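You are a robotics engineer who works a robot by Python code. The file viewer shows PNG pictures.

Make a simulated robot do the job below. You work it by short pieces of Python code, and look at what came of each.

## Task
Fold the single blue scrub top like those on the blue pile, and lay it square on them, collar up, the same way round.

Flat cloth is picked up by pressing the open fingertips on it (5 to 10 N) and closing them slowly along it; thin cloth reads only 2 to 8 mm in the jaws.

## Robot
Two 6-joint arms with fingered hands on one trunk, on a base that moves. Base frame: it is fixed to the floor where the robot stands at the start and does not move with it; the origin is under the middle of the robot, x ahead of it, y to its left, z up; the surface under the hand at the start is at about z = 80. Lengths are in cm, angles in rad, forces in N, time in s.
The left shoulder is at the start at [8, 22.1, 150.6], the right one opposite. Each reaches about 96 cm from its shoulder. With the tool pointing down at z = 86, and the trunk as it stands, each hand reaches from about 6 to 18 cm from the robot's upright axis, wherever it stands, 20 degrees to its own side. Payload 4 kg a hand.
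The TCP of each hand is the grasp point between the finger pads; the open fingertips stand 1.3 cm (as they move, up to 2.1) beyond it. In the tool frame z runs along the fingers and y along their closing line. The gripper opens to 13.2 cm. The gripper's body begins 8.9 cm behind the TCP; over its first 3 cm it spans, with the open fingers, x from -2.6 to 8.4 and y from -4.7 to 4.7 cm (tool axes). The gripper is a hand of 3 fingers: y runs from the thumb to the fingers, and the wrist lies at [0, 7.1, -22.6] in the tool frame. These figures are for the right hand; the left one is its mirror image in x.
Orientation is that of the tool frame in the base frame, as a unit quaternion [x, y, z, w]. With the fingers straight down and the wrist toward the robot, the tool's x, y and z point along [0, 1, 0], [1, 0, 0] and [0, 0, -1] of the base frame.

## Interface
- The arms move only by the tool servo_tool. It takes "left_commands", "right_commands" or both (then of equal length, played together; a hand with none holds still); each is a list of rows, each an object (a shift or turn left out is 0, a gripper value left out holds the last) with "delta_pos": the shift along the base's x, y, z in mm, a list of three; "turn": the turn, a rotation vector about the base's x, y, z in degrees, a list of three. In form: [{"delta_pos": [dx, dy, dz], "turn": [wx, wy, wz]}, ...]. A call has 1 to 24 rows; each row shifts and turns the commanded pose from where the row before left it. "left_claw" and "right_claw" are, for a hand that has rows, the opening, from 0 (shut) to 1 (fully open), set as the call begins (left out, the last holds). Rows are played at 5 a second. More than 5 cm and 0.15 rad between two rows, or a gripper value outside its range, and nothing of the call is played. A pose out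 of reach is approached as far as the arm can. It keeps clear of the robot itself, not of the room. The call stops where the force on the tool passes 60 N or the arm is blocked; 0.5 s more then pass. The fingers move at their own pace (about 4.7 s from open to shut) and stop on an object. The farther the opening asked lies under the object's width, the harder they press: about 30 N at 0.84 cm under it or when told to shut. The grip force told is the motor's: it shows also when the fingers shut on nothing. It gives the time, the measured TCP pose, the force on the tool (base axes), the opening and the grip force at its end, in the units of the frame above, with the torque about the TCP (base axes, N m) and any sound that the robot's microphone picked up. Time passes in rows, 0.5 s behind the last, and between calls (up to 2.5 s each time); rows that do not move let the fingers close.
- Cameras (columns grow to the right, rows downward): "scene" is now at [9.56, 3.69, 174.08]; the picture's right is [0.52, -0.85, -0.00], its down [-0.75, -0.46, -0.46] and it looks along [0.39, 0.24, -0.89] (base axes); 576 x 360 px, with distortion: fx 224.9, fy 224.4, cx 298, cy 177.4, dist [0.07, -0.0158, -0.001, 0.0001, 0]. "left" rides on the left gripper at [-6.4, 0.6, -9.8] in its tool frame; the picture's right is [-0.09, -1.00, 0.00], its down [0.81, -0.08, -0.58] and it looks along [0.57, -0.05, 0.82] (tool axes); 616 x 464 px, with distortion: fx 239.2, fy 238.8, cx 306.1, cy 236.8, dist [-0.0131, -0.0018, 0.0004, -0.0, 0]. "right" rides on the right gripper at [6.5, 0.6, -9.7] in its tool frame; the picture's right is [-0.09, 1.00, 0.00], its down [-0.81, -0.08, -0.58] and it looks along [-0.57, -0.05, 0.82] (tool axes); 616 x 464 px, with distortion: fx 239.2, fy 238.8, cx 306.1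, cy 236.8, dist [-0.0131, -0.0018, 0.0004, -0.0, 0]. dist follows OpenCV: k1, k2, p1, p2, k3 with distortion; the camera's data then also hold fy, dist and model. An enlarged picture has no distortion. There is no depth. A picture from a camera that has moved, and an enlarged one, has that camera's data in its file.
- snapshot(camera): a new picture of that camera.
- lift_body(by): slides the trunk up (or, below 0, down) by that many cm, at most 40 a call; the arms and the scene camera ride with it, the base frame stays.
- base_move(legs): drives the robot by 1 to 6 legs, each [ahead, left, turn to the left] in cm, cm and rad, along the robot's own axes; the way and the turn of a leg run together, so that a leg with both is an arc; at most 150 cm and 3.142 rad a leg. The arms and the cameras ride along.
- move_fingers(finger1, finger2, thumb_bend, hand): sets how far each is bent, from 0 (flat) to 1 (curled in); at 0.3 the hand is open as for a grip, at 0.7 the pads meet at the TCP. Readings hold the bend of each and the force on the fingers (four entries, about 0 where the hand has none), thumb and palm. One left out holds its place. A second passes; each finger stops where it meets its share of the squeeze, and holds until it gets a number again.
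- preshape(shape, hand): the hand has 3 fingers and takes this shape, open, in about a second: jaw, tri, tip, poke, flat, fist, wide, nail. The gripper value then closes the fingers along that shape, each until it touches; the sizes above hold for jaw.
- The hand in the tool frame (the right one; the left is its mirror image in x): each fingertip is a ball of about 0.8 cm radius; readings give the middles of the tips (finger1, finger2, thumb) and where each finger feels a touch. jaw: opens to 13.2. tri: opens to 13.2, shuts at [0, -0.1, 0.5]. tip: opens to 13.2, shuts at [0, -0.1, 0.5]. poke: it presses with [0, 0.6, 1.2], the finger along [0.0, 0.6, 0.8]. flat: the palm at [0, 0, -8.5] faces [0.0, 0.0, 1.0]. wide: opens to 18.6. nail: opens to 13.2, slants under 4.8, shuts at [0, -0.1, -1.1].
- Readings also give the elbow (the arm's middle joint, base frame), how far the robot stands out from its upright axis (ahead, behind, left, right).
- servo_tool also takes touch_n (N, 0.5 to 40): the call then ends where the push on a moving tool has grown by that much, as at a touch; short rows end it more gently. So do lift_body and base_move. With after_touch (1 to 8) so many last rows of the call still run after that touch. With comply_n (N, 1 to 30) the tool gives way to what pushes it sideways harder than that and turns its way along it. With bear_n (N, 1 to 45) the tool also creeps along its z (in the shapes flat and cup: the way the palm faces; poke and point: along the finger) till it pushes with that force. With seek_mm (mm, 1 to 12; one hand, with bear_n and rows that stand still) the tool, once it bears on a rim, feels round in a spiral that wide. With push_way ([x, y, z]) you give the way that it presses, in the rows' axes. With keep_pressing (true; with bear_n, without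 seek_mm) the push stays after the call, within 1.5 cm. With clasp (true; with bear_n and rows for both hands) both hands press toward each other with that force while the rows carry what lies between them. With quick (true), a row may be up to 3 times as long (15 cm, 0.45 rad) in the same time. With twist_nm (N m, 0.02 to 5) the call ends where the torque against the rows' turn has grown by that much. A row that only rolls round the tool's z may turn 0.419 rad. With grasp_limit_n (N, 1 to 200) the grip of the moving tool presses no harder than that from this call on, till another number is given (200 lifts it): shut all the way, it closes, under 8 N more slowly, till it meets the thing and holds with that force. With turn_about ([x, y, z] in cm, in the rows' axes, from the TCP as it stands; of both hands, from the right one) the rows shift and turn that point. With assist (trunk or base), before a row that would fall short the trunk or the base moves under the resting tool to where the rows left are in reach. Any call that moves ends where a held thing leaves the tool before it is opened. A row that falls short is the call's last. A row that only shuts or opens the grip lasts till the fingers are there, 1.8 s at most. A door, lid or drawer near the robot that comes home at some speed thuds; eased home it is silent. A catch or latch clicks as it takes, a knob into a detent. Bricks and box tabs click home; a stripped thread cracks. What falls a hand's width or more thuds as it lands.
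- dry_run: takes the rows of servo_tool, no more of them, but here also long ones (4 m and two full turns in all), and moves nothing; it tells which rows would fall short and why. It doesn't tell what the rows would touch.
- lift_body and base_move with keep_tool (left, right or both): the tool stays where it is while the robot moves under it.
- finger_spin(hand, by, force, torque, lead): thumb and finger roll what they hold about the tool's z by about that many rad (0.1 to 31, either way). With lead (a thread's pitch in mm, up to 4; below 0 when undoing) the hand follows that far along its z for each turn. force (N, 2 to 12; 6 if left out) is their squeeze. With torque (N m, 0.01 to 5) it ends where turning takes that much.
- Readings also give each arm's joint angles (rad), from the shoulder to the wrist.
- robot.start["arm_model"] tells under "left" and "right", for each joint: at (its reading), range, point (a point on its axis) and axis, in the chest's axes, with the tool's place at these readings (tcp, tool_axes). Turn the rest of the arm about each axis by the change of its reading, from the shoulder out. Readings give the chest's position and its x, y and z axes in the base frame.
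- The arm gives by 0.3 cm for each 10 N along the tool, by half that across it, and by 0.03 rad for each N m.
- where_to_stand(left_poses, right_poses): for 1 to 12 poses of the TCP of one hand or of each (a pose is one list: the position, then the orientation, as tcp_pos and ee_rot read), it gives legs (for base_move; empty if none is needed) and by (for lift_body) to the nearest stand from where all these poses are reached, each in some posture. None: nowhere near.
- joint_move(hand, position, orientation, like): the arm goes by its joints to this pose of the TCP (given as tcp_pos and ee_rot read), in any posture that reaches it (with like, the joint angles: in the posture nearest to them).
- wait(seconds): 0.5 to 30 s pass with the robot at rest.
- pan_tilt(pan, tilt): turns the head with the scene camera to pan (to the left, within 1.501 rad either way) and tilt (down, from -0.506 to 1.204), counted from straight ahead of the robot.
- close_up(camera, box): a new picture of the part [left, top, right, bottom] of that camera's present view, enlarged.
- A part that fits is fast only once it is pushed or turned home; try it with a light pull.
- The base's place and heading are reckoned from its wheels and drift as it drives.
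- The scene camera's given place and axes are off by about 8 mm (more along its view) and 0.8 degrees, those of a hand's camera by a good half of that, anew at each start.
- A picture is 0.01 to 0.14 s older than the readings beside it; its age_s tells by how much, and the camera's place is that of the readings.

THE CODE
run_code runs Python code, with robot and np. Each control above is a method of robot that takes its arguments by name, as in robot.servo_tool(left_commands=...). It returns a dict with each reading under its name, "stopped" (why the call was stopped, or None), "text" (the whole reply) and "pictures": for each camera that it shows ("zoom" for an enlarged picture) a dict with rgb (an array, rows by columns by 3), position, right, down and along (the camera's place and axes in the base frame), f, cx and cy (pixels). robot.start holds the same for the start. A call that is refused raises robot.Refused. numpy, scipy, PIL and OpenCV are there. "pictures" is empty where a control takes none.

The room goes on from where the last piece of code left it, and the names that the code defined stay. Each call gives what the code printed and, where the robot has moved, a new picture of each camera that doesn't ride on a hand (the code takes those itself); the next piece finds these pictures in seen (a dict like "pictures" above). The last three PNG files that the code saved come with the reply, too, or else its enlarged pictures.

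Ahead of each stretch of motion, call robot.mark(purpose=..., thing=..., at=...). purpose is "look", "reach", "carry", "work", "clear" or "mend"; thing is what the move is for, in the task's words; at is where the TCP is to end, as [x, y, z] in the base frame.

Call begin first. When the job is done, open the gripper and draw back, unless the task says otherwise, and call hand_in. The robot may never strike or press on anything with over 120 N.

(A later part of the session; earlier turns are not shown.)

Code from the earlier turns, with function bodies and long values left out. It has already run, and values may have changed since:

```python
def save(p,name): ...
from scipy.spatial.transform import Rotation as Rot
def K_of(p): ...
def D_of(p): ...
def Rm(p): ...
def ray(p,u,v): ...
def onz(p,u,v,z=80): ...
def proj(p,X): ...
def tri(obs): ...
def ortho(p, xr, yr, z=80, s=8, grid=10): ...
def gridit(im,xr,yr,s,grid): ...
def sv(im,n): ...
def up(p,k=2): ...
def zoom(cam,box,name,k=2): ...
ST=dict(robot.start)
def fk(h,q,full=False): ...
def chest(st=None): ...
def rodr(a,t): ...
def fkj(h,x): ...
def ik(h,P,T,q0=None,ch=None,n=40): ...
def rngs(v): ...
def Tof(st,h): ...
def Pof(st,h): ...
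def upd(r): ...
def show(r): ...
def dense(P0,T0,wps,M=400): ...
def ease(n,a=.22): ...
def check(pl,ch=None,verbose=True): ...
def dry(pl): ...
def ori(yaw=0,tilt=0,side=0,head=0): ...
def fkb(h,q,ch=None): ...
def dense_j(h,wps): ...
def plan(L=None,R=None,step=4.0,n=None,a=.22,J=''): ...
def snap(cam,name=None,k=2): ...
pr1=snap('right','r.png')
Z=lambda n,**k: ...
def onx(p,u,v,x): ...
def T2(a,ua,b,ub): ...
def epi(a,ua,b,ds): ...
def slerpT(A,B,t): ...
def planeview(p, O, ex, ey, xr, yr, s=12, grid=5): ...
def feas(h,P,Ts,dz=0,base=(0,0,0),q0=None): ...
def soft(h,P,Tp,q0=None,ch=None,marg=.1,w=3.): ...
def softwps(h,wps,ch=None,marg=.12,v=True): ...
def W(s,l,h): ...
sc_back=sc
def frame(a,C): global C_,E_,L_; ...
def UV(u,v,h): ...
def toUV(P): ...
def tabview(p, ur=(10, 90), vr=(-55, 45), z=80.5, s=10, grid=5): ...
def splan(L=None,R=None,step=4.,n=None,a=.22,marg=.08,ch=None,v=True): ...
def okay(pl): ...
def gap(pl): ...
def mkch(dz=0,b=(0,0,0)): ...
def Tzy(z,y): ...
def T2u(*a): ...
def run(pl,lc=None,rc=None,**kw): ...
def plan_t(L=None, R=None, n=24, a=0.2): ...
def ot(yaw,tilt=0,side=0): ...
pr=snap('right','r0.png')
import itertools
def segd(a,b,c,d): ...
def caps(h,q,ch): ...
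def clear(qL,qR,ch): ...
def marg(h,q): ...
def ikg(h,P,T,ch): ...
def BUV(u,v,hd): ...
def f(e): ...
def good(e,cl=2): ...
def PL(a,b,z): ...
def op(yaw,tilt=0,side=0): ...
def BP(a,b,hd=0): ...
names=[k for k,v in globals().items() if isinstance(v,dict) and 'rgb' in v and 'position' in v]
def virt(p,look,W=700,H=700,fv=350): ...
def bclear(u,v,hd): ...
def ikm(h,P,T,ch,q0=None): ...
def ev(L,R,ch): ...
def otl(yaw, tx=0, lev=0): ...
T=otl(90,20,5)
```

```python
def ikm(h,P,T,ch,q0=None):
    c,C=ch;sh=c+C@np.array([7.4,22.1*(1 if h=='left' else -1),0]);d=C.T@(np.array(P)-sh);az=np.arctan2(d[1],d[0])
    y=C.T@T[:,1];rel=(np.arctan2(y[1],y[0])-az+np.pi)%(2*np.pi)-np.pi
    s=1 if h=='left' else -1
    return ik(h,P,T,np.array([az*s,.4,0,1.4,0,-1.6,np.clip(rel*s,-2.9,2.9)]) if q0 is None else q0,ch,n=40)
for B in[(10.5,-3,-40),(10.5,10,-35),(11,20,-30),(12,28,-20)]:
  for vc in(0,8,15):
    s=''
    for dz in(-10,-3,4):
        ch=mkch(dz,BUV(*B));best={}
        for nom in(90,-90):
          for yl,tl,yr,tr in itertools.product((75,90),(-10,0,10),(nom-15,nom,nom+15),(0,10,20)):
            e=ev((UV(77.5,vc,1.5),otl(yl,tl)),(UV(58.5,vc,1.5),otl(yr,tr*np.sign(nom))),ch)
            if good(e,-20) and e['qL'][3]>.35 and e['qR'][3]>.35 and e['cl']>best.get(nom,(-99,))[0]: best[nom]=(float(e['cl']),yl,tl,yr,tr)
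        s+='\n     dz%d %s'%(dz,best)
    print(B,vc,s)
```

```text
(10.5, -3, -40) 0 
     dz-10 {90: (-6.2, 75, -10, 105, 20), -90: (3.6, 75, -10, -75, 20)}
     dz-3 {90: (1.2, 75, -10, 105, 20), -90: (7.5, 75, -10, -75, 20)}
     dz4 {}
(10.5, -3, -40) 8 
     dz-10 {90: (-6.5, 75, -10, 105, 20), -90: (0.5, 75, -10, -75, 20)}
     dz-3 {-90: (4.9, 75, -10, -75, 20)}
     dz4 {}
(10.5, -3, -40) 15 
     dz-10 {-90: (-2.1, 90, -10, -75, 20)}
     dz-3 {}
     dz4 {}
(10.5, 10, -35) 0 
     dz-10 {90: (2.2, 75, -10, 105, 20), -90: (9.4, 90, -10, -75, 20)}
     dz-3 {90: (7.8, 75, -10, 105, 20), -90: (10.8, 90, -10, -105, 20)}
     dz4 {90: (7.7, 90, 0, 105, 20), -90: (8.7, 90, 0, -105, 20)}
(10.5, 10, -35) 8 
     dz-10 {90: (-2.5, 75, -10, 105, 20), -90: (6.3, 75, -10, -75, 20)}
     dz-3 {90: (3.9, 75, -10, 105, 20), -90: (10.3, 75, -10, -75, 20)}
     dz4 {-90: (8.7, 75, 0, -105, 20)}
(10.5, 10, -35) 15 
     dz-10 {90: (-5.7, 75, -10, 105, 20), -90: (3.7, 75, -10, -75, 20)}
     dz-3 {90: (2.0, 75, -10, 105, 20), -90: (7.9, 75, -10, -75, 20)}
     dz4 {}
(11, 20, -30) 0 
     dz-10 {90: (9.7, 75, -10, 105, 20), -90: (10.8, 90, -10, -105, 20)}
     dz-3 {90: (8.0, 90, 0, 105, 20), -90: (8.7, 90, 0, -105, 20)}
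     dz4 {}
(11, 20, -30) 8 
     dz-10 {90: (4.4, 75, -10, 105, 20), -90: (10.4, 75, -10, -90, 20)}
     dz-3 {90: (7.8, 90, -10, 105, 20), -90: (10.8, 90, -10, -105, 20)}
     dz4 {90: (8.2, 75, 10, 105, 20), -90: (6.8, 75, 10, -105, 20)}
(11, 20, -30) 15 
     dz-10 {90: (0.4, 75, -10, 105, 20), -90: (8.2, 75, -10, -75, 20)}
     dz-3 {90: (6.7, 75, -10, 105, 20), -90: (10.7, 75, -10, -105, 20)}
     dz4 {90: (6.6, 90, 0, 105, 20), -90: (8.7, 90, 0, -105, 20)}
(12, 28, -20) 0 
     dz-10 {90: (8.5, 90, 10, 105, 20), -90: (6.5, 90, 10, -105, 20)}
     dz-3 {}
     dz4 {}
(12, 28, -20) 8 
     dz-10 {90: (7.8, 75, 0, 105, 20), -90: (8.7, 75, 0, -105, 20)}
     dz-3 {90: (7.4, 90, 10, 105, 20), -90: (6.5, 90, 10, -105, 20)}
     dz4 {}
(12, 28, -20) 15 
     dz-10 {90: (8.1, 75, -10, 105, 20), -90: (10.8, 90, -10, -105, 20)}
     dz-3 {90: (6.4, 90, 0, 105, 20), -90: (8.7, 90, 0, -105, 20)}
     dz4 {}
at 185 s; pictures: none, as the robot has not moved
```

```python
B0=(9.4,-5,-42);B1=(9.4,16,-42)
print(bclear(*B0),bclear(*B1))
ch=mkch(-10,BUV(*B0))
for v,h in[(-42.3,6),(-42.3,1.5),(-39,10),(-34,18.5)]:
    for tl,tr,yl in[(5,0,100),(10,10,100),(15,15,95),(20,20,90)]:
        e=ev((UV(78,v,h),otl(yl,tl)),(UV(58,v,h),otl(90,tr)),ch);print(v,h,tl,f(e),e['qL'],e['qR'])
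ch=mkch(0,BUV(*B1))
for v,h in[(-13,28.5),(0,16),(11,3),(11,1.5),(15,1.5)]:
    for yl,tl,yr,tr in[(90,15,90,15),(90,0,100,15),(80,0,105,10),(90,0,90,0)]:
        e=ev((UV(77.5,v,h),otl(yl,tl)),(UV(58.5,v,h),otl(yr,tr)),ch);print(v,h,(yl,tl,yr,tr),f(e),e['qL'],e['qR'])
```

```text
(np.float64(3.3), np.float64(5.4)) (np.float64(3.3), np.float64(25.5))
-42.3 6 5 eL0.0 eR0.0 mL0.70 mR0.51 cl1.7 [-0.02  0.72  0.    0.77  0.43 -0.91  2.3 ] [-0.58  0.58  0.    1.01 -0.69 -1.5  -1.7 ]
-42.3 6 10 eL0.0 eR0.0 mL0.67 mR0.59 cl3.2 [-0.05  0.66  0.    0.86  0.35 -0.88  2.33] [-0.57  0.45  0.    1.22 -0.67 -1.41 -1.65]
-42.3 6 15 eL0.0 eR0.0 mL0.78 mR0.65 cl4.0 [-0.06  0.62  0.    0.92  0.34 -0.88  2.23] [-0.57  0.39  0.    1.29 -0.66 -1.36 -1.61]
-42.3 6 20 eL0.0 eR0.0 mL0.89 mR0.71 cl4.9 [-0.07  0.57  0.    0.99  0.35 -0.86  2.11] [-0.56  0.34  0.    1.36 -0.66 -1.29 -1.56]
-42.3 1.5 5 eL0.0 eR0.0 mL0.44 mR0.63 cl2.2 [-0.02  0.8   0.    0.47  0.53 -0.72  2.17] [-0.58  0.61  0.    0.83 -0.7  -1.38 -1.6 ]
-42.3 1.5 10 eL0.0 eR0.0 mL0.58 mR0.70 cl3.6 [-0.05  0.72  0.    0.62  0.41 -0.71  2.23] [-0.57  0.46  0.    1.07 -0.69 -1.3  -1.56]
-42.3 1.5 15 eL0.0 eR0.0 mL0.67 mR0.76 cl4.2 [-0.06  0.67  0.    0.71  0.4  -0.72  2.14] [-0.57  0.4   0.    1.15 -0.68 -1.25 -1.52]
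-42.3 1.5 20 eL0.0 eR0.0 mL0.75 mR0.82 cl5.1 [-0.07  0.61  0.    0.79  0.41 -0.71  2.03] [-0.56  0.34  0.    1.22 -0.68 -1.19 -1.48]
-39 10 5 eL0.0 eR0.0 mL0.65 mR0.38 cl1.3 [ 0.02  0.61  0.    1.07  0.41 -1.11  2.35] [-0.64  0.56  0.    1.16 -0.69 -1.63 -1.74]
-39 10 10 eL0.0 eR0.0 mL0.64 mR0.46 cl2.8 [-0.01  0.57  0.    1.14  0.33 -1.07  2.36] [-0.63  0.44  0.    1.34 -0.68 -1.54 -1.67]
-39 10 15 eL0.0 eR0.0 mL0.75 mR0.52 cl3.6 [-0.02  0.53  0.    1.19  0.33 -1.06  2.25] [-0.63  0.39  0.    1.42 -0.67 -1.49 -1.63]
-39 10 20 eL0.0 eR0.0 mL0.87 mR0.58 cl4.5 [-0.03  0.49  0.    1.24  0.34 -1.04  2.14] [-0.63  0.33  0.    1.48 -0.66 -1.43 -1.59]
-34 18.5 5 eL0.0 eR0.0 mL0.59 mR0.15 cl1.7 [ 0.09  0.56  0.    1.42  0.41 -1.4   2.41] [-0.73  0.6   0.    1.35 -0.73 -1.86 -1.83]
-34 18.5 10 eL0.0 eR0.0 mL0.61 mR0.23 cl3.3 [ 0.06  0.52  0.    1.48  0.34 -1.36  2.39] [-0.73  0.49  0.    1.53 -0.71 -1.77 -1.75]
-34 18.5 15 eL0.0 eR0.0 mL0.66 mR0.28 cl4.0 [ 0.05  0.48  0.    1.52  0.34 -1.35  2.28] [-0.73  0.44  0.    1.6  -0.7  -1.72 -1.71]
-34 18.5 20 eL0.0 eR0.0 mL0.68 mR0.34 cl4.9 [ 0.04  0.44  0.    1.57  0.35 -1.32  2.17] [-0.73  0.38  0.    1.66 -0.7  -1.67 -1.66]
-13 28.5 (90, 15, 90, 15) eL0.0 eR0.0 mL0.62 mR0.29 cl4.0 [ 0.06  0.48  0.    1.53  0.4  -1.38  2.2 ] [-0.73  0.45  0.    1.58 -0.7  -1.72 -1.7 ]
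-13 28.5 (90, 0, 100, 15) eL0.0 eR0.0 mL0.50 mR0.39 cl6.6 [ 0.12  0.61  0.    1.33  0.56 -1.51  2.27] [-0.7   0.42  0.    1.62 -0.63 -1.62 -1.85]
-13 28.5 (80, 0, 105, 10) eL0.0 eR0.0 mL0.42 mR0.38 cl6.4 [ 0.13  0.64  0.    1.28  0.63 -1.58  2.11] [-0.7   0.46  0.    1.57 -0.61 -1.63 -1.97]
-13 28.5 (90, 0, 90, 0) eL0.0 eR0.0 mL0.50 mR0.16 cl2.8 [ 0.12  0.61  0.    1.33  0.56 -1.51  2.27] [-0.73  0.61  0.    1.33 -0.73 -1.85 -1.82]
0 16 (90, 15, 90, 15) eL0.0 eR0.0 mL0.75 mR0.40 cl-0.6 [ 0.28  0.22  0.    1.54  0.54 -1.26  1.89] [-0.97  0.43  0.    1.23 -0.73 -1.6  -1.29]
0 16 (90, 0, 100, 15) eL0.0 eR0.0 mL0.57 mR0.51 cl0.5 [ 0.33  0.37  0.    1.35  0.64 -1.44  1.98] [-0.96  0.39  0.    1.3  -0.71 -1.49 -1.44]
0 16 (80, 0, 105, 10) eL0.0 eR0.0 mL0.47 mR0.51 cl0.3 [ 0.34  0.4   0.    1.3   0.68 -1.53  1.83] [-0.95  0.43  0.    1.25 -0.69 -1.49 -1.57]
0 16 (90, 0, 90, 0) eL0.0 eR0.0 mL0.57 mR0.30 cl-1.6 [ 0.33  0.37  0.    1.35  0.64 -1.44  1.98] [-0.95  0.63  0.    0.94 -0.68 -1.7  -1.4 ]
11 3 (90, 15, 90, 15) eL0.0 eR1.7 mL0.90 mR0.04 cl-4.4 [ 0.52  0.15  0.    1.25  0.71 -1.1   1.46] [-1.16  0.86  0.    0.08 -0.79 -1.18 -0.65]
11 3 (90, 0, 100, 15) eL0.0 eR0.1 mL0.72 mR0.16 cl-2.4 [ 0.54  0.32  0.    1.04  0.72 -1.29  1.58] [-1.15  0.79  0.    0.19 -0.84 -1.11 -0.79]
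11 3 (80, 0, 105, 10) eL0.0 eR11.0 mL0.62 mR0.02 cl-2.3 [ 0.55  0.37  0.    0.97  0.71 -1.39  1.43] [-1.14  0.87  0.    0.06 -0.84 -1.06 -0.89]
11 3 (90, 0, 90, 0) eL0.0 eR4.8 mL0.72 mR0.00 cl-4.5 [ 0.54  0.32  0.    1.04  0.72 -1.29  1.58] [-1.12  0.92  0.    0.03 -0.63 -1.29 -0.9 ]
11 1.5 (90, 15, 90, 15) eL0.0 eR2.5 mL0.94 mR0.00 cl-4.1 [ 0.52  0.16  0.    1.19  0.73 -1.07  1.42] [-1.16  0.86  0.    0.03 -0.79 -1.15 -0.62]
11 1.5 (90, 0, 100, 15) eL0.0 eR1.3 mL0.76 mR0.37 cl-1.3 [ 0.54  0.34  0.    0.96  0.73 -1.25  1.54] [-1.15  0.67  0.    0.4  -0.8  -1.17 -0.87]
11 1.5 (80, 0, 105, 10) eL0.0 eR2.1 mL0.67 mR0.00 cl-1.1 [ 0.55  0.39  0.    0.89  0.72 -1.34  1.39] [-1.14  0.86  0.    0.03 -0.84 -1.03 -0.87]
11 1.5 (90, 0, 90, 0) eL0.0 eR5.6 mL0.76 mR0.00 cl-3.8 [ 0.54  0.34  0.    0.96  0.73 -1.25  1.54] [-1.12  0.91  0.    0.03 -0.63 -1.26 -0.89]
15 1.5 (90, 15, 90, 15) eL0.0 eR3.7 mL0.87 mR0.00 cl-5.8 [ 0.61  0.14  0.    1.21  0.74 -1.13  1.35] [-1.22  0.87  0.    0.03 -0.76 -1.18 -0.6 ]
15 1.5 (90, 0, 100, 15) eL0.0 eR2.7 mL0.70 mR0.00 cl-2.4 [ 0.63  0.32  0.    0.99  0.72 -1.31  1.49] [-1.21  0.86  0.    0.03 -0.83 -1.07 -0.7 ]
15 1.5 (80, 0, 105, 10) eL0.0 eR3.3 mL0.60 mR0.00 cl-2.1 [ 0.63  0.37  0.    0.92  0.71 -1.4   1.34] [-1.2   0.87  0.    0.03 -0.8  -1.07 -0.85]
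15 1.5 (90, 0, 90, 0) eL0.0 eR6.3 mL0.70 mR0.45 cl-4.6 [ 0.63  0.32  0.    0.99  0.72 -1.31  1.49] [-1.18  0.7   0.    0.48 -0.58 -1.47 -0.98]
at 185 s; pictures: none, as the robot has not moved
```

```python
ch=mkch(0,BUV(*B0))
for v in(-25,-20,-15):
    e=ev((UV(78,v,28.5),otl(90,5)),(UV(58,v,28.5),otl(100,20)),ch);print('B0',v,f(e),e['qL'],e['qR'])
for B1 in[(12,15,-28),(12.5,20,-25),(13,14,-22)]:
  for dz in(0,):
    ch=mkch(dz,BUV(*B1));print(B1,bclear(*B1))
    for v,h,(yl,tl,yr,tr) in[(-20,28.5,(90,5,100,20)),(-20,28.5,(90,15,95,20)),(0,16,(90,5,100,15)),(11,1.5,(85,0,100,15)),(11,1.5,(90,0,95,10)),(15,1.5,(85,0,100,15))]:
        e=ev((UV(77.5,v,h),otl(yl,tl)),(UV(58.5,v,h),otl(yr,tr)),ch);print('  ',v,h,(yl,tl,yr,tr),f(e),e['qL'],e['qR'])
```

```text
B0 -25 eL0.0 eR0.0 mL0.40 mR0.35 cl5.9 [ 0.25  0.45  0.    1.6   0.57 -1.6   2.17] [-0.88  0.37  0.    1.69 -0.69 -1.66 -1.68]
B0 -20 eL0.0 eR0.0 mL0.33 mR0.30 cl4.8 [ 0.34  0.4   0.    1.68  0.61 -1.67  2.13] [-0.98  0.39  0.    1.65 -0.73 -1.71 -1.6 ]
B0 -15 eL0.0 eR0.0 mL0.27 mR0.26 cl2.6 [ 0.43  0.35  0.    1.75  0.65 -1.74  2.07] [-1.07  0.43  0.    1.59 -0.76 -1.75 -1.52]
(12, 15, -28) (np.float64(4.1), np.float64(24.3))
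   -20 28.5 (90, 5, 100, 20) eL0.0 eR0.0 mL0.73 mR0.43 cl8.9 [-0.27  0.79  0.    1.    0.46 -1.26  2.28] [-0.34  0.18  0.    1.95 -0.55 -1.58 -1.93]
   -20 28.5 (90, 15, 95, 20) eL0.0 eR0.0 mL0.74 mR0.38 cl6.8 [-0.31  0.69  0.    1.16  0.33 -1.19  2.26] [-0.36  0.19  0.    1.94 -0.61 -1.62 -1.86]
   0 16 (90, 5, 100, 15) eL0.0 eR0.0 mL0.68 mR0.39 cl1.5 [ 0.01  0.38  0.    1.33  0.59 -1.33  1.98] [-0.81  0.19  0.    1.58 -0.73 -1.62 -1.43]
   11 1.5 (85, 0, 100, 15) eL0.0 eR0.0 mL0.78 mR0.64 cl0.6 [ 0.23  0.42  0.    0.83  0.74 -1.23  1.49] [-1.02  0.41  0.    0.83 -0.75 -1.37 -0.91]
   11 1.5 (90, 0, 95, 10) eL0.0 eR0.0 mL0.83 mR0.58 cl-1.4 [ 0.23  0.4   0.    0.87  0.74 -1.18  1.57] [-1.01  0.52  0.    0.67 -0.7  -1.43 -0.88]
   15 1.5 (85, 0, 100, 15) eL0.0 eR0.0 mL0.71 mR0.63 cl-0.9 [ 0.31  0.39  0.    0.89  0.73 -1.29  1.45] [-1.09  0.51  0.    0.67 -0.75 -1.36 -0.82]
(12.5, 20, -25) (np.float64(4.3), np.float64(29.6))
   -20 28.5 (90, 5, 100, 20) eL0.0 eR0.0 mL0.55 mR0.48 cl10.0 [-0.38  1.01  0.    0.58  0.47 -1.05  2.24] [-0.16  0.17  0.    1.97 -0.48 -1.53 -2.03]
   -20 28.5 (90, 15, 95, 20) eL0.0 eR0.0 mL0.73 mR0.44 cl7.3 [-0.42  0.87  0.    0.84  0.32 -1.04  2.27] [-0.18  0.17  0.    1.96 -0.54 -1.57 -1.95]
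   0 16 (90, 5, 100, 15) eL0.0 eR0.0 mL0.78 mR0.43 cl3.4 [-0.13  0.48  0.    1.18  0.57 -1.23  2.03] [-0.66  0.11  0.    1.68 -0.71 -1.57 -1.51]
   11 1.5 (85, 0, 100, 15) eL0.0 eR0.0 mL0.63 mR0.63 cl3.3 [ 0.07  0.52  0.    0.67  0.76 -1.11  1.52] [-0.9   0.27  0.    1.04 -0.75 -1.37 -1.01]
   11 1.5 (90, 0, 95, 10) eL0.0 eR0.0 mL0.68 mR0.55 cl1.2 [ 0.07  0.49  0.    0.72  0.75 -1.07  1.61] [-0.89  0.35  0.    0.93 -0.71 -1.46 -1.  ]
   15 1.5 (85, 0, 100, 15) eL0.0 eR0.0 mL0.74 mR0.61 cl1.5 [ 0.15  0.46  0.    0.77  0.75 -1.19  1.5 ] [-0.97  0.34  0.    0.95 -0.75 -1.4  -0.94]
(13, 14, -22) (np.float64(4.5), np.float64(23.9))
   -20 28.5 (90, 5, 100, 20) eL0.0 eR0.0 mL0.74 mR0.40 cl8.8 [-0.37  0.83  0.    0.92  0.47 -1.22  2.26] [-0.25  0.1   0.    2.06 -0.56 -1.61 -1.93]
   -20 28.5 (90, 15, 95, 20) eL0.0 eR0.0 mL0.75 mR0.35 cl6.7 [-0.42  0.73  0.    1.1   0.34 -1.17  2.25] [-0.27  0.11  0.    2.05 -0.62 -1.65 -1.86]
   0 16 (90, 5, 100, 15) eL0.0 eR0.0 mL0.69 mR0.34 cl1.5 [-0.1   0.41  0.    1.29  0.59 -1.31  1.98] [-0.76  0.12  0.    1.68 -0.74 -1.67 -1.4 ]
   11 1.5 (85, 0, 100, 15) eL0.0 eR0.0 mL0.73 mR0.56 cl1.1 [ 0.12  0.46  0.    0.77  0.74 -1.2   1.48] [-0.98  0.32  0.    0.96 -0.74 -1.44 -0.9 ]
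   11 1.5 (90, 0, 95, 10) eL0.0 eR0.0 mL0.78 mR0.49 cl-0.9 [ 0.12  0.44  0.    0.81  0.74 -1.16  1.56] [-0.96  0.41  0.    0.84 -0.68 -1.51 -0.89]
   15 1.5 (85, 0, 100, 15) eL0.0 eR0.0 mL0.74 mR0.56 cl-0.4 [ 0.2   0.43  0.    0.83  0.73 -1.27  1.44] [-1.04  0.41  0.    0.83 -0.73 -1.45 -0.82]
at 185 s; pictures: none, as the robot has not moved
```

```python
def vdry(seq,ch):
    c0,C0=chest();c,C=ch;M=C0@C.T;kw={}
    for i,h in enumerate(('left','right')):
        P=Pof(ST,h);T=Tof(ST,h);rows=[]
        for s in seq:
            P2=c0+M@(np.array(s[i][0])-c);T2_=M@s[i][1]
            rows.append(dict(delta_pos=[float(x) for x in (P2-P)*10],turn=[float(x) for x in np.degrees(Rot.from_matrix(T2_@T.T).as_rotvec())]));P,T=P2,T2_
        kw[h+'_commands']=rows
    return robot.dry_run(**kw)['text']
ch=mkch(0,BUV(13,14,-22))
seq=[((UV(78,-20,20),otl(90,10)),(UV(58,-25,20),otl(100,15)))]+[((UV(77.5,v,3),otl(90,0)),(UV(58.5,v,3),otl(95,10))) for v in range(0,22,2)]
print([float(ev(*s,ch)['cl']) for s in seq]);print(vdry(seq,ch)[:900])
```

```text
[11.0, 3.2, 2.1, 1.1, 0.2, -0.7, -1.5, -2.3, -3.1, -3.8, -4.4, -4.9]
right hand would fall short: row 1, 2, 3, 4, 5, 6, 7, 8, 9, 10, 11, 12 (row 1: joint 6 at its end (1 is at the shoulder); short by 9.6 cm and 1.082 rad; no clear posture reaches the last pose from here; it does with the base 7.1 cm ahead and 7.1 to the left; it does with the tool turned by [0.244, -0.087, 0.035] rad about the base axes; with assist the robot looks for a place from which the rows are in reach)
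left fingertips at the last pose, as now bent (base frame): [[68.3, 34.4, 72.3], [66.1, 33.4, 72.3], [68.8, 29.8, 72.4]]
right fingertips at the last pose, as now bent (base frame): [[48.4, 26.3, 72.1], [50.5, 27.3, 72.6], [51.3, 22.9, 72.5]]
at 185 s; pictures: scene
```

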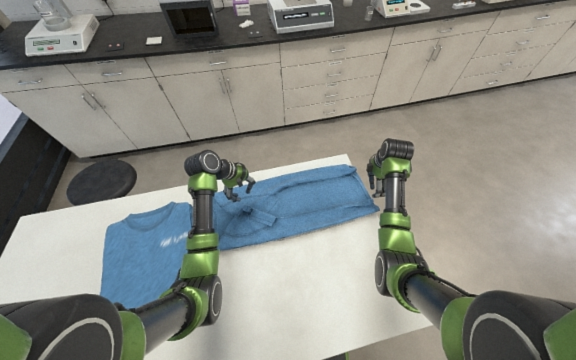

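```python
def otr(yaw,tx=0,lev=0): return otl(yaw,-tx,lev)   # for yaw near -90: + tx points away from the robot
ch=mkch(-10,BUV(*B0))
for v,h in[(-42.3,6),(-42.3,1.5),(-34,18.5)]:
    for tl,tr,yl,yr in[(10,10,100,-90),(10,5,100,-105),(10,20,100,-100),(10,35,100,-100)]:
        e=ev((UV(78,v,h),otl(yl,tl)),(UV(58,v,h),otr(yr,tr)),ch);print(v,h,(tl,tr,yr),f(e),e['qL'],e['qR'])
for B1 in[(9.4,16,-42),(11,16,-33),(12.5,18,-25),(13,22,-18)]:
  for dz in(0,):
    ch=mkch(dz,BUV(*B1));print(B1,bclear(*B1))
    for v,h,(yl,tl,yr,tr) in[(-15,28.5,(90,15,-90,25)),(0,16,(90,5,-90,15)),(11,1.5,(90,0,-90,0)),(11,1.5,(85,0,-90,10)),(15,1.5,(85,0,-90,10))]:
        e=ev((UV(77.5,v,h),otl(yl,tl)),(UV(58.5,v,h),otr(yr,tr)),ch);print('  ',v,h,(yl,tl,yr,tr),f(e),e['qL'],e['qR'])
ch=mkch(0,BUV(13,14,-22))
seq=[((UV(78,-20,20),otl(90,10)),(UV(58,-25,20),otr(-100,15)))]+[((UV(77.5,v,3),otl(90,0)),(UV(58.5,v,3),otr(-90,0))) for v in range(6,32,2)]
print([float(ev(*s,ch)['cl']) for s in seq]);print(vdry(seq,ch)[:500])
```

```text
-42.3 6 (10, 10, -90) eL0.0 eR0.0 mL0.67 mR0.30 cl5.0 [-0.05  0.66  0.    0.86  0.35 -0.88  2.33] [-0.33  0.58  0.    1.    0.71 -1.71  1.16]
-42.3 6 (10, 5, -105) eL0.0 eR0.0 mL0.67 mR0.40 cl4.7 [-0.05  0.66  0.    0.86  0.35 -0.88  2.33] [-0.34  0.58  0.    1.01  0.7  -1.61  1.43]
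-42.3 6 (10, 20, -100) eL0.0 eR0.0 mL0.67 mR0.47 cl7.1 [-0.05  0.66  0.    0.86  0.35 -0.88  2.33] [-0.32  0.42  0.    1.24  0.76 -1.53  1.22]
-42.3 6 (10, 35, -100) eL0.0 eR0.0 mL0.67 mR0.64 cl10.1 [-0.05  0.66  0.    0.86  0.35 -0.88  2.33] [-0.29  0.27  0.    1.38  0.85 -1.36  1.02]
-42.3 1.5 (10, 10, -90) eL0.0 eR0.0 mL0.58 mR0.42 cl5.0 [-0.05  0.72  0.    0.62  0.41 -0.71  2.23] [-0.33  0.62  0.    0.81  0.7  -1.59  1.06]
-42.3 1.5 (10, 5, -105) eL0.0 eR0.0 mL0.58 mR0.52 cl4.7 [-0.05  0.72  0.    0.62  0.41 -0.71  2.23] [-0.34  0.61  0.    0.83  0.71 -1.49  1.33]
-42.3 1.5 (10, 20, -100) eL0.0 eR0.0 mL0.58 mR0.57 cl7.1 [-0.05  0.72  0.    0.62  0.41 -0.71  2.23] [-0.32  0.43  0.    1.09  0.77 -1.43  1.13]
-42.3 1.5 (10, 35, -100) eL0.0 eR0.0 mL0.58 mR0.73 cl10.1 [-0.05  0.72  0.    0.62  0.41 -0.71  2.23] [-0.29  0.28  0.    1.23  0.88 -1.28  0.91]
-34 18.5 (10, 10, -90) eL0.0 eR0.0 mL0.61 mR0.09 cl5.0 [ 0.06  0.52  0.    1.48  0.34 -1.36  2.39] [-0.47  0.54  0.    1.44  0.77 -1.92  1.54]
-34 18.5 (10, 5, -105) eL0.0 eR0.0 mL0.61 mR0.19 cl4.7 [ 0.06  0.52  0.    1.48  0.34 -1.36  2.39] [-0.48  0.54  0.    1.44  0.72 -1.82  1.8 ]
-34 18.5 (10, 20, -100) eL0.0 eR0.0 mL0.61 mR0.29 cl7.1 [ 0.06  0.52  0.    1.48  0.34 -1.36  2.39] [-0.47  0.4   0.    1.64  0.74 -1.71  1.59]
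-34 18.5 (10, 35, -100) eL0.0 eR0.0 mL0.61 mR0.49 cl8.9 [ 0.06  0.52  0.    1.48  0.34 -1.36  2.39] [-0.46  0.24  0.    1.78  0.75 -1.51  1.41]
(9.4, 16, -42) (np.float64(3.3), np.float64(25.5))
   -15 28.5 (90, 15, -90, 25) eL0.0 eR0.0 mL0.65 mR0.23 cl5.9 [ 0.03  0.51  0.    1.48  0.38 -1.35  2.22] [-0.4   0.41  0.    1.59  0.82 -1.78  1.36]
   0 16 (90, 5, -90, 15) eL0.0 eR0.0 mL0.62 mR0.53 cl6.3 [ 0.32  0.32  0.    1.43  0.61 -1.39  1.95] [-0.7   0.39  0.    1.3   0.71 -1.48  1.46]
   11 1.5 (90, 0, -90, 0) eL0.0 eR3.2 mL0.76 mR0.00 cl6.8 [ 0.54  0.34  0.    0.96  0.73 -1.25  1.54] [-0.9   0.88  0.    0.03  0.84 -0.96  1.23]
   11 1.5 (85, 0, -90, 10) eL0.0 eR0.1 mL0.71 mR0.11 cl6.4 [ 0.54  0.36  0.    0.93  0.73 -1.3   1.47] [-0.91  0.79  0.    0.14  0.92 -0.87  1.09]
   15 1.5 (85, 0, -90, 10) eL0.0 eR0.8 mL0.65 mR0.00 cl2.4 [ 0.63  0.34  0.    0.96  0.72 -1.36  1.41] [-0.98  0.93  0.    0.03  1.03 -0.73  0.99]
(11, 16, -33) (np.float64(3.9), np.float64(25.1))
   -15 28.5 (90, 15, -90, 25) eL0.0 eR0.0 mL0.71 mR0.18 cl5.9 [-0.16  0.57  0.    1.37  0.36 -1.3   2.23] [-0.24  0.28  0.    1.79  0.83 -1.83  1.4 ]
   0 16 (90, 5, -90, 15) eL0.0 eR0.0 mL0.67 mR0.49 cl6.3 [ 0.11  0.36  0.    1.35  0.59 -1.34  1.98] [-0.57  0.24  0.    1.51  0.7  -1.52  1.52]
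   11 1.5 (90, 0, -90, 0) eL0.0 eR0.0 mL0.81 mR0.48 cl4.5 [ 0.33  0.38  0.    0.9   0.73 -1.19  1.57] [-0.78  0.61  0.    0.51  0.78 -1.11  1.42]
   11 1.5 (85, 0, -90, 10) eL0.0 eR0.0 mL0.77 mR0.80 cl6.3 [ 0.33  0.41  0.    0.86  0.73 -1.24  1.49] [-0.79  0.42  0.    0.83  0.76 -1.06  1.4 ]
   15 1.5 (85, 0, -90, 10) eL0.0 eR0.0 mL0.70 mR0.73 cl6.3 [ 0.41  0.37  0.    0.91  0.72 -1.31  1.45] [-0.87  0.46  0.    0.76  0.76 -0.99  1.44]
(12.5, 18, -25) (np.float64(4.3), np.float64(27.6))
   -15 28.5 (90, 15, -90, 25) eL0.0 eR0.0 mL0.75 mR0.11 cl5.9 [-0.35  0.68  0.    1.19  0.34 -1.21  2.25] [-0.03  0.19  0.    1.92  0.86 -1.9   1.39]
   0 16 (90, 5, -90, 15) eL0.0 eR0.0 mL0.74 mR0.44 cl6.3 [-0.1   0.45  0.    1.23  0.58 -1.27  2.02] [-0.4   0.11  0.    1.68  0.71 -1.57  1.52]
   11 1.5 (90, 0, -90, 0) eL0.0 eR0.0 mL0.74 mR0.77 cl4.5 [ 0.11  0.46  0.    0.77  0.75 -1.11  1.6 ] [-0.63  0.37  0.    0.92  0.73 -1.24  1.53]
   11 1.5 (85, 0, -90, 10) eL0.0 eR0.0 mL0.69 mR0.88 cl6.3 [ 0.11  0.49  0.    0.73  0.75 -1.15  1.51] [-0.64  0.24  0.    1.1   0.73 -1.13  1.46]
   15 1.5 (85, 0, -90, 10) eL0.0 eR0.0 mL0.78 mR0.94 cl6.3 [ 0.18  0.44  0.    0.81  0.74 -1.22  1.48] [-0.73  0.27  0.    1.05  0.72 -1.06  1.52]
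(13, 22, -18) (np.float64(5.5), np.float64(32.4))
   -15 28.5 (90, 15, -90, 25) eL0.0 eR0.0 mL0.77 mR0.02 cl5.9 [-0.52  0.88  0.    0.82  0.34 -1.04  2.23] [ 0.21  0.16  0.    1.96  0.9  -1.99  1.32]
   0 16 (90, 5, -90, 15) eL0.0 eR0.0 mL0.86 mR0.36 cl6.3 [-0.29  0.6   0.    0.97  0.57 -1.14  2.02] [-0.17  0.04  0.    1.77  0.73 -1.65  1.45]
   11 1.5 (90, 0, -90, 0) eL0.0 eR0.0 mL0.23 mR0.68 cl4.5 [-0.11  0.74  0.    0.26  0.86 -0.89  1.47] [-0.44  0.24  0.    1.11  0.72 -1.33  1.52]
   11 1.5 (85, 0, -90, 10) eL4.1 eR0.0 mL0.13 mR0.80 cl6.1 [-0.1   0.79  0.    0.17  0.87 -0.91  1.36] [-0.45  0.12  0.    1.26  0.73 -1.21  1.43]
   15 1.5 (85, 0, -90, 10) eL0.0 eR0.0 mL0.46 mR0.86 cl6.3 [-0.04  0.62  0.    0.49  0.79 -1.06  1.45] [-0.54  0.14  0.    1.23  0.72 -1.14  1.5 ]
[7.7, 4.5, 4.5, 4.5, 4.5, 4.5, 4.5, 4.5, 4.5, 4.5, 4.5, 3.8, 3.0, 2.2]
every row is in reach
left fingertips at the last pose, as now bent (base frame): [[64.6, 43.7, 72.3], [62.4, 42.7, 72.3], [65.1, 39.1, 72.4]]
right fingertips at the last pose, as now bent (base frame): [[48.5, 32.6, 72.3], [46.3, 31.8, 72.3], [45.8, 36.2, 72.5]]
at 185 s; pictures: scene
```

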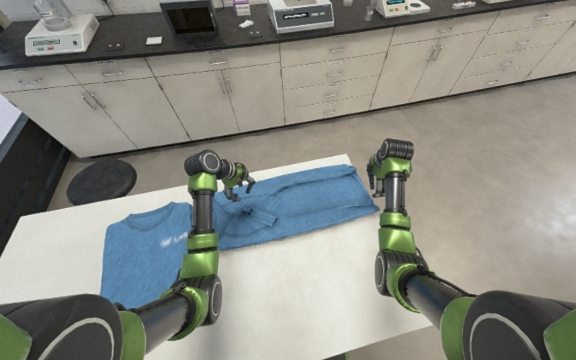

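```python
B1=(9.4,15,-42)
for dz in(-10,-5):
  for B,lst in[(B0,[(-38,15,(95,15,-100,25)),(-34,28.5,(90,25,-100,35))]),(B1,[(-14,28.5,(90,25,-100,35)),(0,16,(90,10,-95,20)),(11,1.5,(90,0,-90,5)),(11,1.5,(85,0,-90,10)),(15,1.5,(85,0,-90,10))])]:
    ch=mkch(dz,BUV(*B))
    for v,h,(yl,tl,yr,tr) in lst:
        e=ev((UV(78,v,h),otl(yl,tl)),(UV(58,v,h),otr(yr,tr)),ch);print(dz,B,v,h,(yl,tl,yr,tr),f(e),e['qL'],e['qR'])
def mint(h,P,yaws,ch,qs=None):
    for t in range(0,80,5):
        for y in yaws:
            q,E=ikm(h,P,op(y,t),ch)
            if E<.1 and marg(h,q)>.08 and q[3]>.3 and abs(q[4])<1.6 and q[5]<0: return '%d/%d'%(y,t)
    return '-'
for a0,b0,hd in[(-30,0,0),(-34,0,0),(-38,0,0),(-32,-8,0),(-32,-12,10),(-32,6,-10)]:
  print((a0,b0,hd),np.round(BP(a0,b0,hd),1),toUV(np.r_[BP(a0,b0,hd)[:2],0])[:2].round(1))
  for dz in(-5,0,5,10,17):
    ch=mkch(dz,BP(a0,b0,hd))
    print('   dz',dz,[(mint('left',PL(a,10,z),(170,160,150),ch),mint('right',PL(a,-10,z),(0,-15,15,-30),ch)) for a,z in[(0,118),(10,110),(20,100),(33,87.5)]])
```

```text
-10 (9.4, -5, -42) -38 15 (95, 15, -100, 25) eL0.0 eR0.0 mL0.71 mR0.38 cl6.9 [-0.01  0.53  0.    1.34  0.32 -1.2   2.29] [-0.39  0.35  0.    1.59  0.76 -1.62  1.41]
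-10 (9.4, -5, -42) -34 28.5 (90, 25, -100, 35) eL0.0 eR0.0 mL0.51 mR0.30 cl6.2 [ 0.02  0.52  0.    1.74  0.28 -1.5   2.22] [-0.46  0.37  0.    1.93  0.76 -1.71  1.59]
-10 (9.4, 15, -42) -14 28.5 (90, 25, -100, 35) eL0.0 eR0.0 mL0.51 mR0.30 cl6.2 [ 0.02  0.52  0.    1.74  0.28 -1.5   2.22] [-0.46  0.37  0.    1.93  0.76 -1.71  1.59]
-10 (9.4, 15, -42) 0 16 (90, 10, -95, 20) eL0.0 eR0.0 mL0.44 mR0.43 cl4.8 [ 0.32  0.32  0.    1.7   0.56 -1.57  2.05] [-0.74  0.35  0.    1.64  0.67 -1.57  1.68]
-10 (9.4, 15, -42) 11 1.5 (90, 0, -90, 5) eL0.0 eR0.0 mL0.50 mR0.69 cl3.7 [ 0.56  0.28  0.    1.34  0.69 -1.51  1.74] [-0.92  0.54  0.    0.94  0.7  -1.32  1.61]
-10 (9.4, 15, -42) 11 1.5 (85, 0, -90, 10) eL0.0 eR0.0 mL0.45 mR0.73 cl3.7 [ 0.57  0.3   0.    1.32  0.69 -1.56  1.67] [-0.93  0.47  0.    1.05  0.69 -1.28  1.58]
-10 (9.4, 15, -42) 15 1.5 (85, 0, -90, 10) eL0.0 eR0.0 mL0.39 mR0.79 cl2.0 [ 0.65  0.29  0.    1.34  0.7  -1.62  1.61] [-1.    0.51  0.    1.    0.68 -1.22  1.63]
-5 (9.4, -5, -42) -38 15 (95, 15, -100, 25) eL0.0 eR0.0 mL0.76 mR0.48 cl6.9 [-0.01  0.51  0.    1.22  0.34 -1.08  2.24] [-0.39  0.32  0.    1.48  0.76 -1.52  1.32]
-5 (9.4, -5, -42) -34 28.5 (90, 25, -100, 35) eL0.0 eR0.0 mL0.62 mR0.39 cl6.2 [ 0.02  0.45  0.    1.69  0.28 -1.38  2.18] [-0.46  0.3   0.    1.87  0.75 -1.61  1.5 ]
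-5 (9.4, 15, -42) -14 28.5 (90, 25, -100, 35) eL0.0 eR0.0 mL0.62 mR0.39 cl6.2 [ 0.02  0.45  0.    1.69  0.28 -1.38  2.18] [-0.46  0.3   0.    1.87  0.75 -1.61  1.5 ]
-5 (9.4, 15, -42) 0 16 (90, 10, -95, 20) eL0.0 eR0.0 mL0.55 mR0.54 cl5.6 [ 0.32  0.29  0.    1.61  0.57 -1.45  1.98] [-0.74  0.31  0.    1.54  0.67 -1.47  1.6 ]
-5 (9.4, 15, -42) 11 1.5 (90, 0, -90, 5) eL0.0 eR0.0 mL0.62 mR0.64 cl5.3 [ 0.56  0.3   0.    1.17  0.7  -1.39  1.64] [-0.92  0.61  0.    0.67  0.74 -1.17  1.47]
-5 (9.4, 15, -42) 11 1.5 (85, 0, -90, 10) eL0.0 eR0.0 mL0.57 mR0.78 cl5.4 [ 0.57  0.32  0.    1.14  0.7  -1.44  1.57] [-0.93  0.52  0.    0.82  0.73 -1.14  1.46]
-5 (9.4, 15, -42) 15 1.5 (85, 0, -90, 10) eL0.0 eR0.0 mL0.51 mR0.71 cl3.7 [ 0.65  0.31  0.    1.17  0.7  -1.5   1.51] [-1.    0.56  0.    0.75  0.73 -1.07  1.49]
(-30, 0, 0) [ 3.5 37.4 20.8] [12.5 35.5]
   dz -5 [('-', '-'), ('170/55', '-'), ('150/0', '-30/40'), ('150/0', '-30/0')]
   dz 0 [('-', '-'), ('170/30', '0/55'), ('150/0', '-30/35'), ('150/0', '0/10')]
   dz 5 [('-', '-'), ('170/5', '-30/40'), ('150/0', '-30/25'), ('160/0', '-30/15')]
   dz 10 [('170/40', '15/65'), ('170/0', '-30/30'), ('150/0', '-30/15'), ('160/0', '0/30')]
   dz 17 [('170/0', '-30/30'), ('170/0', '-30/20'), ('150/0', '-30/0'), ('-', '-')]
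(-34, 0, 0) [-0.3 36.  20.8] [ 8.6 35. ]
   dz -5 [('-', '-'), ('170/45', '15/65'), ('150/0', '-30/40'), ('150/0', '-15/10')]
   dz 0 [('-', '-'), ('150/10', '-30/50'), ('150/0', '-30/35'), ('160/0', '-30/15')]
   dz 5 [('170/50', '-'), ('150/5', '-30/40'), ('150/0', '-30/25'), ('160/0', '-30/25')]
   dz 10 [('170/35', '15/60'), ('150/0', '-30/35'), ('150/0', '-30/15'), ('170/10', '-15/45')]
   dz 17 [('170/0', '-30/30'), ('150/0', '-30/25'), ('150/0', '0/0'), ('-', '-')]
(-38, 0, 0) [-4.  34.6 20.8] [ 4.6 34.5]
   dz -5 [('-', '-'), ('150/10', '-30/55'), ('150/0', '-30/40'), ('160/0', '-15/20')]
   dz 0 [('-', '-'), ('150/5', '-30/50'), ('150/0', '-30/30'), ('160/0', '-30/25')]
   dz 5 [('170/50', '15/75'), ('150/0', '-30/40'), ('150/0', '-30/25'), ('160/10', '-15/40')]
   dz 10 [('170/5', '-15/50'), ('150/0', '-30/35'), ('150/0', '-30/10'), ('-', '-')]
   dz 17 [('170/0', '-30/35'), ('150/0', '-30/25'), ('150/0', '0/5'), ('-', '-')]
(-32, -8, 0) [ 4.4 29.3 20.8] [11.5 27.3]
   dz -5 [('-', '-'), ('150/0', '-30/55'), ('160/0', '-30/40'), ('160/0', '-15/10')]
   dz 0 [('-', '-'), ('160/0', '-30/45'), ('160/0', '-30/30'), ('160/0', '-30/15')]
   dz 5 [('-', '0/70'), ('160/0', '-30/35'), ('160/0', '-30/20'), ('160/0', '-30/25')]
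   dz 10 [('150/45', '-30/40'), ('160/0', '-30/30'), ('160/0', '-30/10'), ('170/0', '-30/45')]
   dz 17 [('160/0', '-30/25'), ('160/0', '-30/15'), ('160/0', '0/0'), ('-', '-')]
(-32, -12, 10) [ 5.8 25.5 30.8] [11.9 23.3]
   dz -5 [('-', '-'), ('160/0', '-15/60'), ('160/0', '-30/35'), ('170/0', '-30/0')]
   dz 0 [('-', '-'), ('160/0', '-30/45'), ('160/0', '-30/30'), ('170/0', '-15/10')]
   dz 5 [('150/55', '-15/70'), ('160/0', '-30/35'), ('160/0', '-30/20'), ('170/0', '-15/20')]
   dz 10 [('170/40', '-30/35'), ('160/0', '-30/25'), ('170/0', '-30/5'), ('-', '-30/30')]
   dz 17 [('160/0', '-30/20'), ('160/0', '-30/15'), ('170/0', '0/0'), ('-', '-')]
(-32, 6, -10) [-0.5 42.3 10.8] [ 9.9 41.2]
   dz -5 [('-', '-'), ('170/0', '15/75'), ('170/5', '-15/45'), ('150/0', '0/15')]
   dz 0 [('-', '-'), ('170/0', '-30/50'), ('170/0', '-30/35'), ('150/0', '-15/20')]
   dz 5 [('170/45', '-'), ('170/0', '-15/45'), ('170/0', '-15/30'), ('170/0', '-15/30')]
   dz 10 [('170/30', '0/70'), ('170/0', '-30/35'), ('170/0', '-30/20'), ('170/0', '-15/55')]
   dz 17 [('170/0', '-30/35'), ('170/0', '-30/25'), ('170/0', '0/0'), ('-', '-')]
at 185 s; pictures: none, as the robot has not moved
```

```python
def leg_to(x,y,hd):
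    b=ST['robot x, y, heading'];th=np.radians(hd)-b[2];m=b[2]+th/2;d=np.array([x-b[0],y-b[1]])
    l=np.array([d[0]*np.cos(m)+d[1]*np.sin(m),-d[0]*np.sin(m)+d[1]*np.cos(m)])/np.sinc(th/2/np.pi)
    return [float(l[0]),float(l[1]),float(th)]
def base_uv():
    b=ST['robot x, y, heading'];p=toUV([b[0],b[1],0]);return round(p[0],1),round(p[1],1),round(np.degrees(b[2])-14.2,1)
ch=mkch(-10,BUV(*B0));qR,E=ik('right',Pof(ST,'right'),Tof(ST,'right'),ch=ch);cl=clear(np.array(ST['left_joint angles']),qR,ch)
lg=leg_to(*BUV(*B0));print(qR.round(2),E,cl,lg)
assert E<.1 and cl>2 and marg('right',qR)>.04
robot.mark(purpose='reach',thing='hem corners of the blue scrub top',at=[float(x) for x in UV(78,-42.3,1.5)])
r=robot.base_move(legs=[lg],keep_tool='right');show(r);print(r['text'][:300]);print(base_uv(),bclear(*base_uv()),toUV(Pof(ST,'left')),toUV(Pof(ST,'right')))
p1=snap('scene','s0.png');sv(tabview(p1,(10,95),(-60,40),80.5,9),'t0.png');pr=snap('right','r0.png')
```

```text
[-0.45  0.66  0.    0.99  0.07 -1.23  2.93] 0.00331194140621117 7.964870183655965 [1.0223633557601017, -5.417682834889434, -0.4762015320544236]
t 189.4 stopped None
  left [69.3 -9.2 91. ] z-ax [ 0.  0. -1.] y-ax [-0.13  0.99  0.  ] F [0.7, 1.1, 0.2] w 2.65 gf 0.1
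  right [ 69. -27.  89.] z-ax [-0.26 -0.07 -0.96] y-ax [-0.95 -0.16  0.26] F [0.4, -0.7, 0.4] w 2.57 gf 0.0
time: 189.4
left_tcp_pos: [69.31, -9.15, 90.96]
left_ee_rot: [-0.067, 0.998, 0.0, 0.0]
left_ft_force: [0.7, 1.1, 0.2]
left_wrist_torque: [-0.18, 0.11, -0.04]
left_grip_width: 2.65
left_gripper_force: 0.1
left_shape: jaw
left_bend: [0.62, 0.62, 0.62]
left_finger forces: [0.0, 0.1, 0.0, 0.1, 0.1, 0.0]
(np.float64(9.2), np.float64(-5.3), np.float64(-41.0)) (np.float64(3.7), np.float64(5.2)) [ 64.94769462 -25.87267987  10.96      ] [ 60.24904082 -43.09632793   9.        ]
at 189 s; pictures: scene, s0.png, t0.png, r0.png
```

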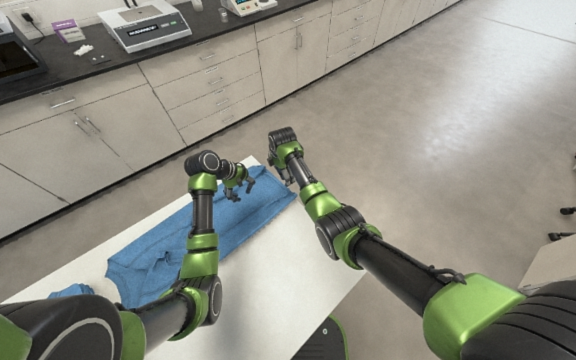

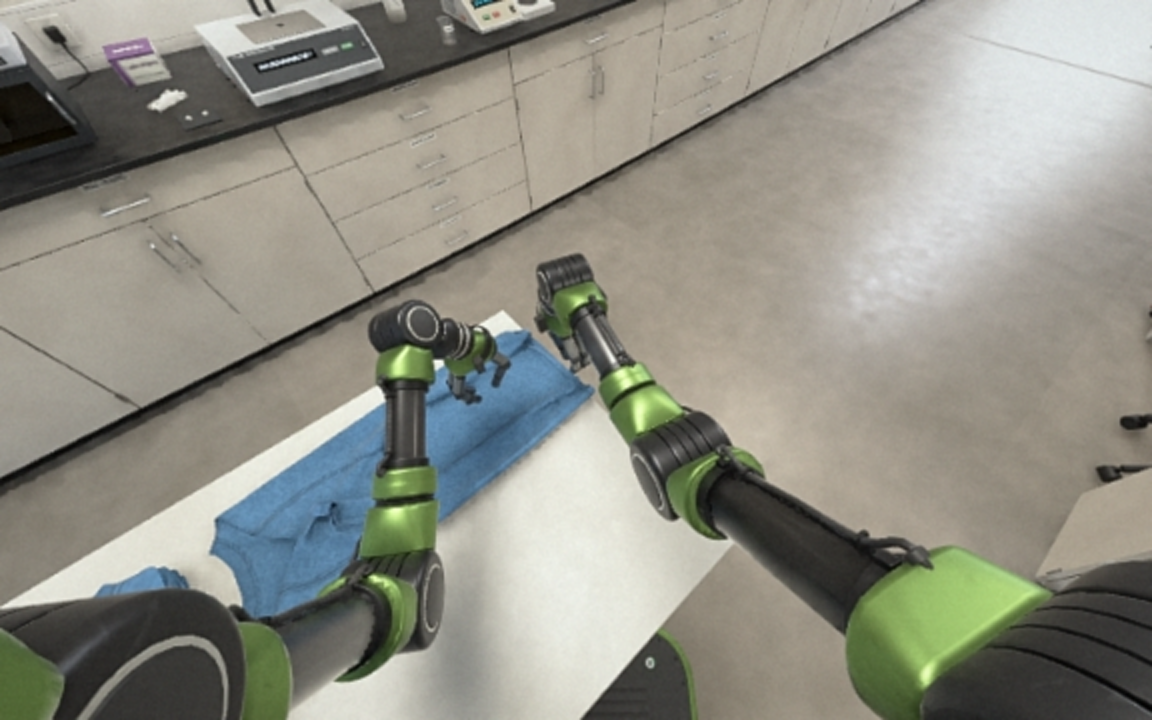

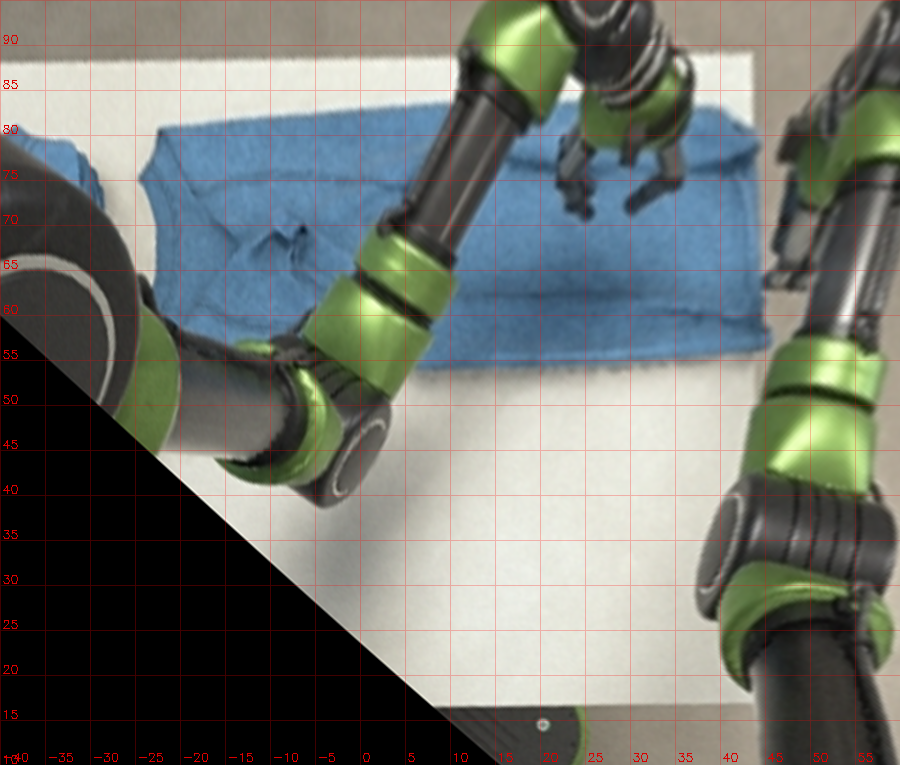

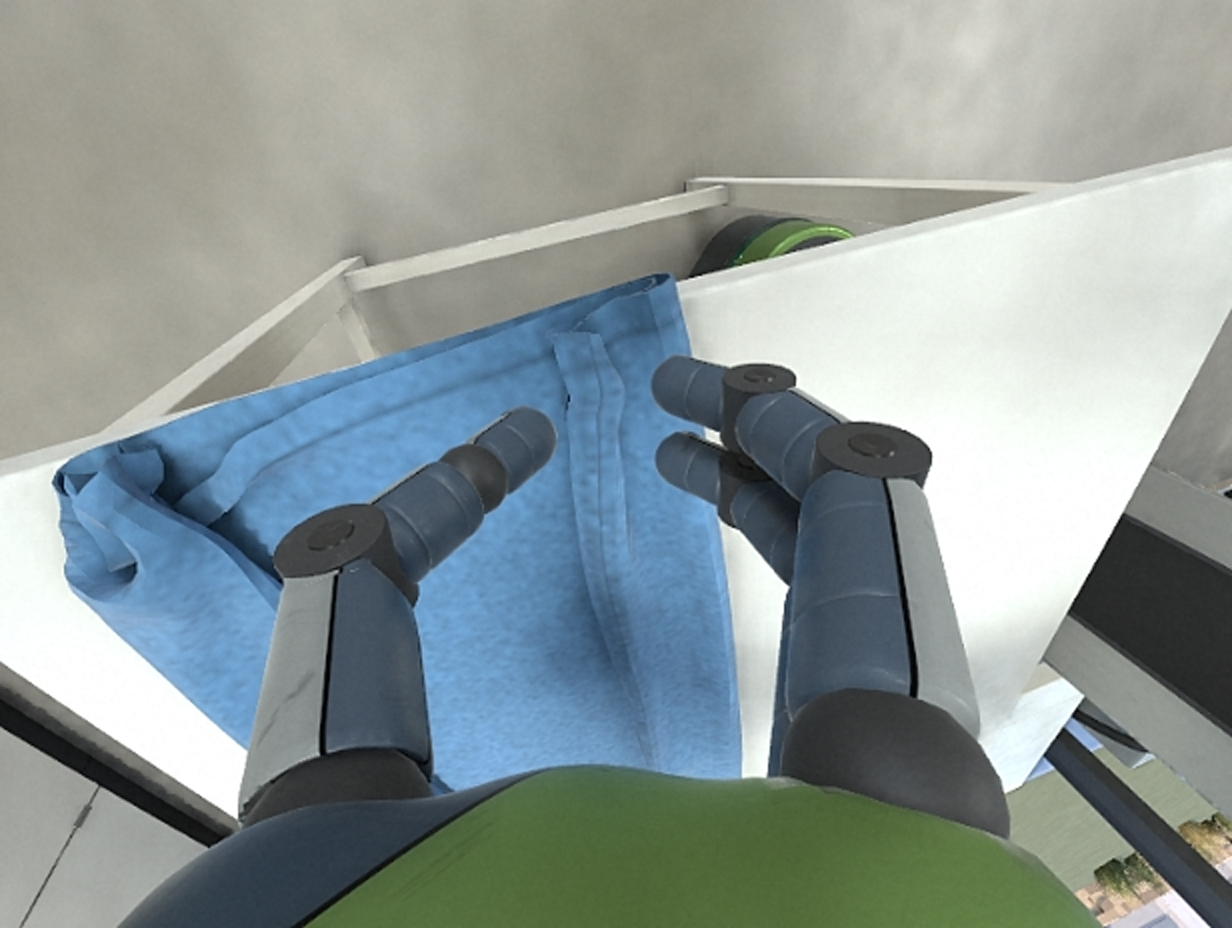

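```python
def on2(p,px,z): return toUV(onz(p,px[0]/2,px[1]/2,z))[:2].round(1)
for n,px,z in[('edge',(690,281),80.1),('edge',(1000,205),80.1),('edge',(20,456),80.1),('edge',(90,434),80.1),('hemcorner',(668,276),80.5),('hem',(500,322),80.5),('hem',(300,382),80.5),('hem',(130,440),80.5),('farcorner',(55,475),81),('far side',(68,580),81),('near side',(692,345),80.5),('near side',(735,650),80.5),('flap edge',(565,380),81),('farflap',(215,530),81)]:
    print(n,on2(pr,px,z))
pl_=snap('left','l0.png')
sv(tabview(pr,(48,90),(-52,-25),80.5,20,grid=2),'t0.png')
```

```text
edge [ 54.4 -44.5]
edge [ 39.7 -44.6]
edge [ 78.8 -44.4]
edge [ 76.5 -44.5]
hemcorner [ 55.4 -45. ]
hem [ 62.  -44.9]
hem [ 69.3 -44.6]
hem [ 75.2 -44.1]
farcorner [ 77.6 -43.8]
far side [ 80.2 -39.8]
near side [ 54.7 -42.1]
near side [ 53.2 -20. ]
flap edge [ 60.2 -42.2]
farflap [ 74.6 -40.1]
at 189 s; pictures: l0.png, t0.png
```

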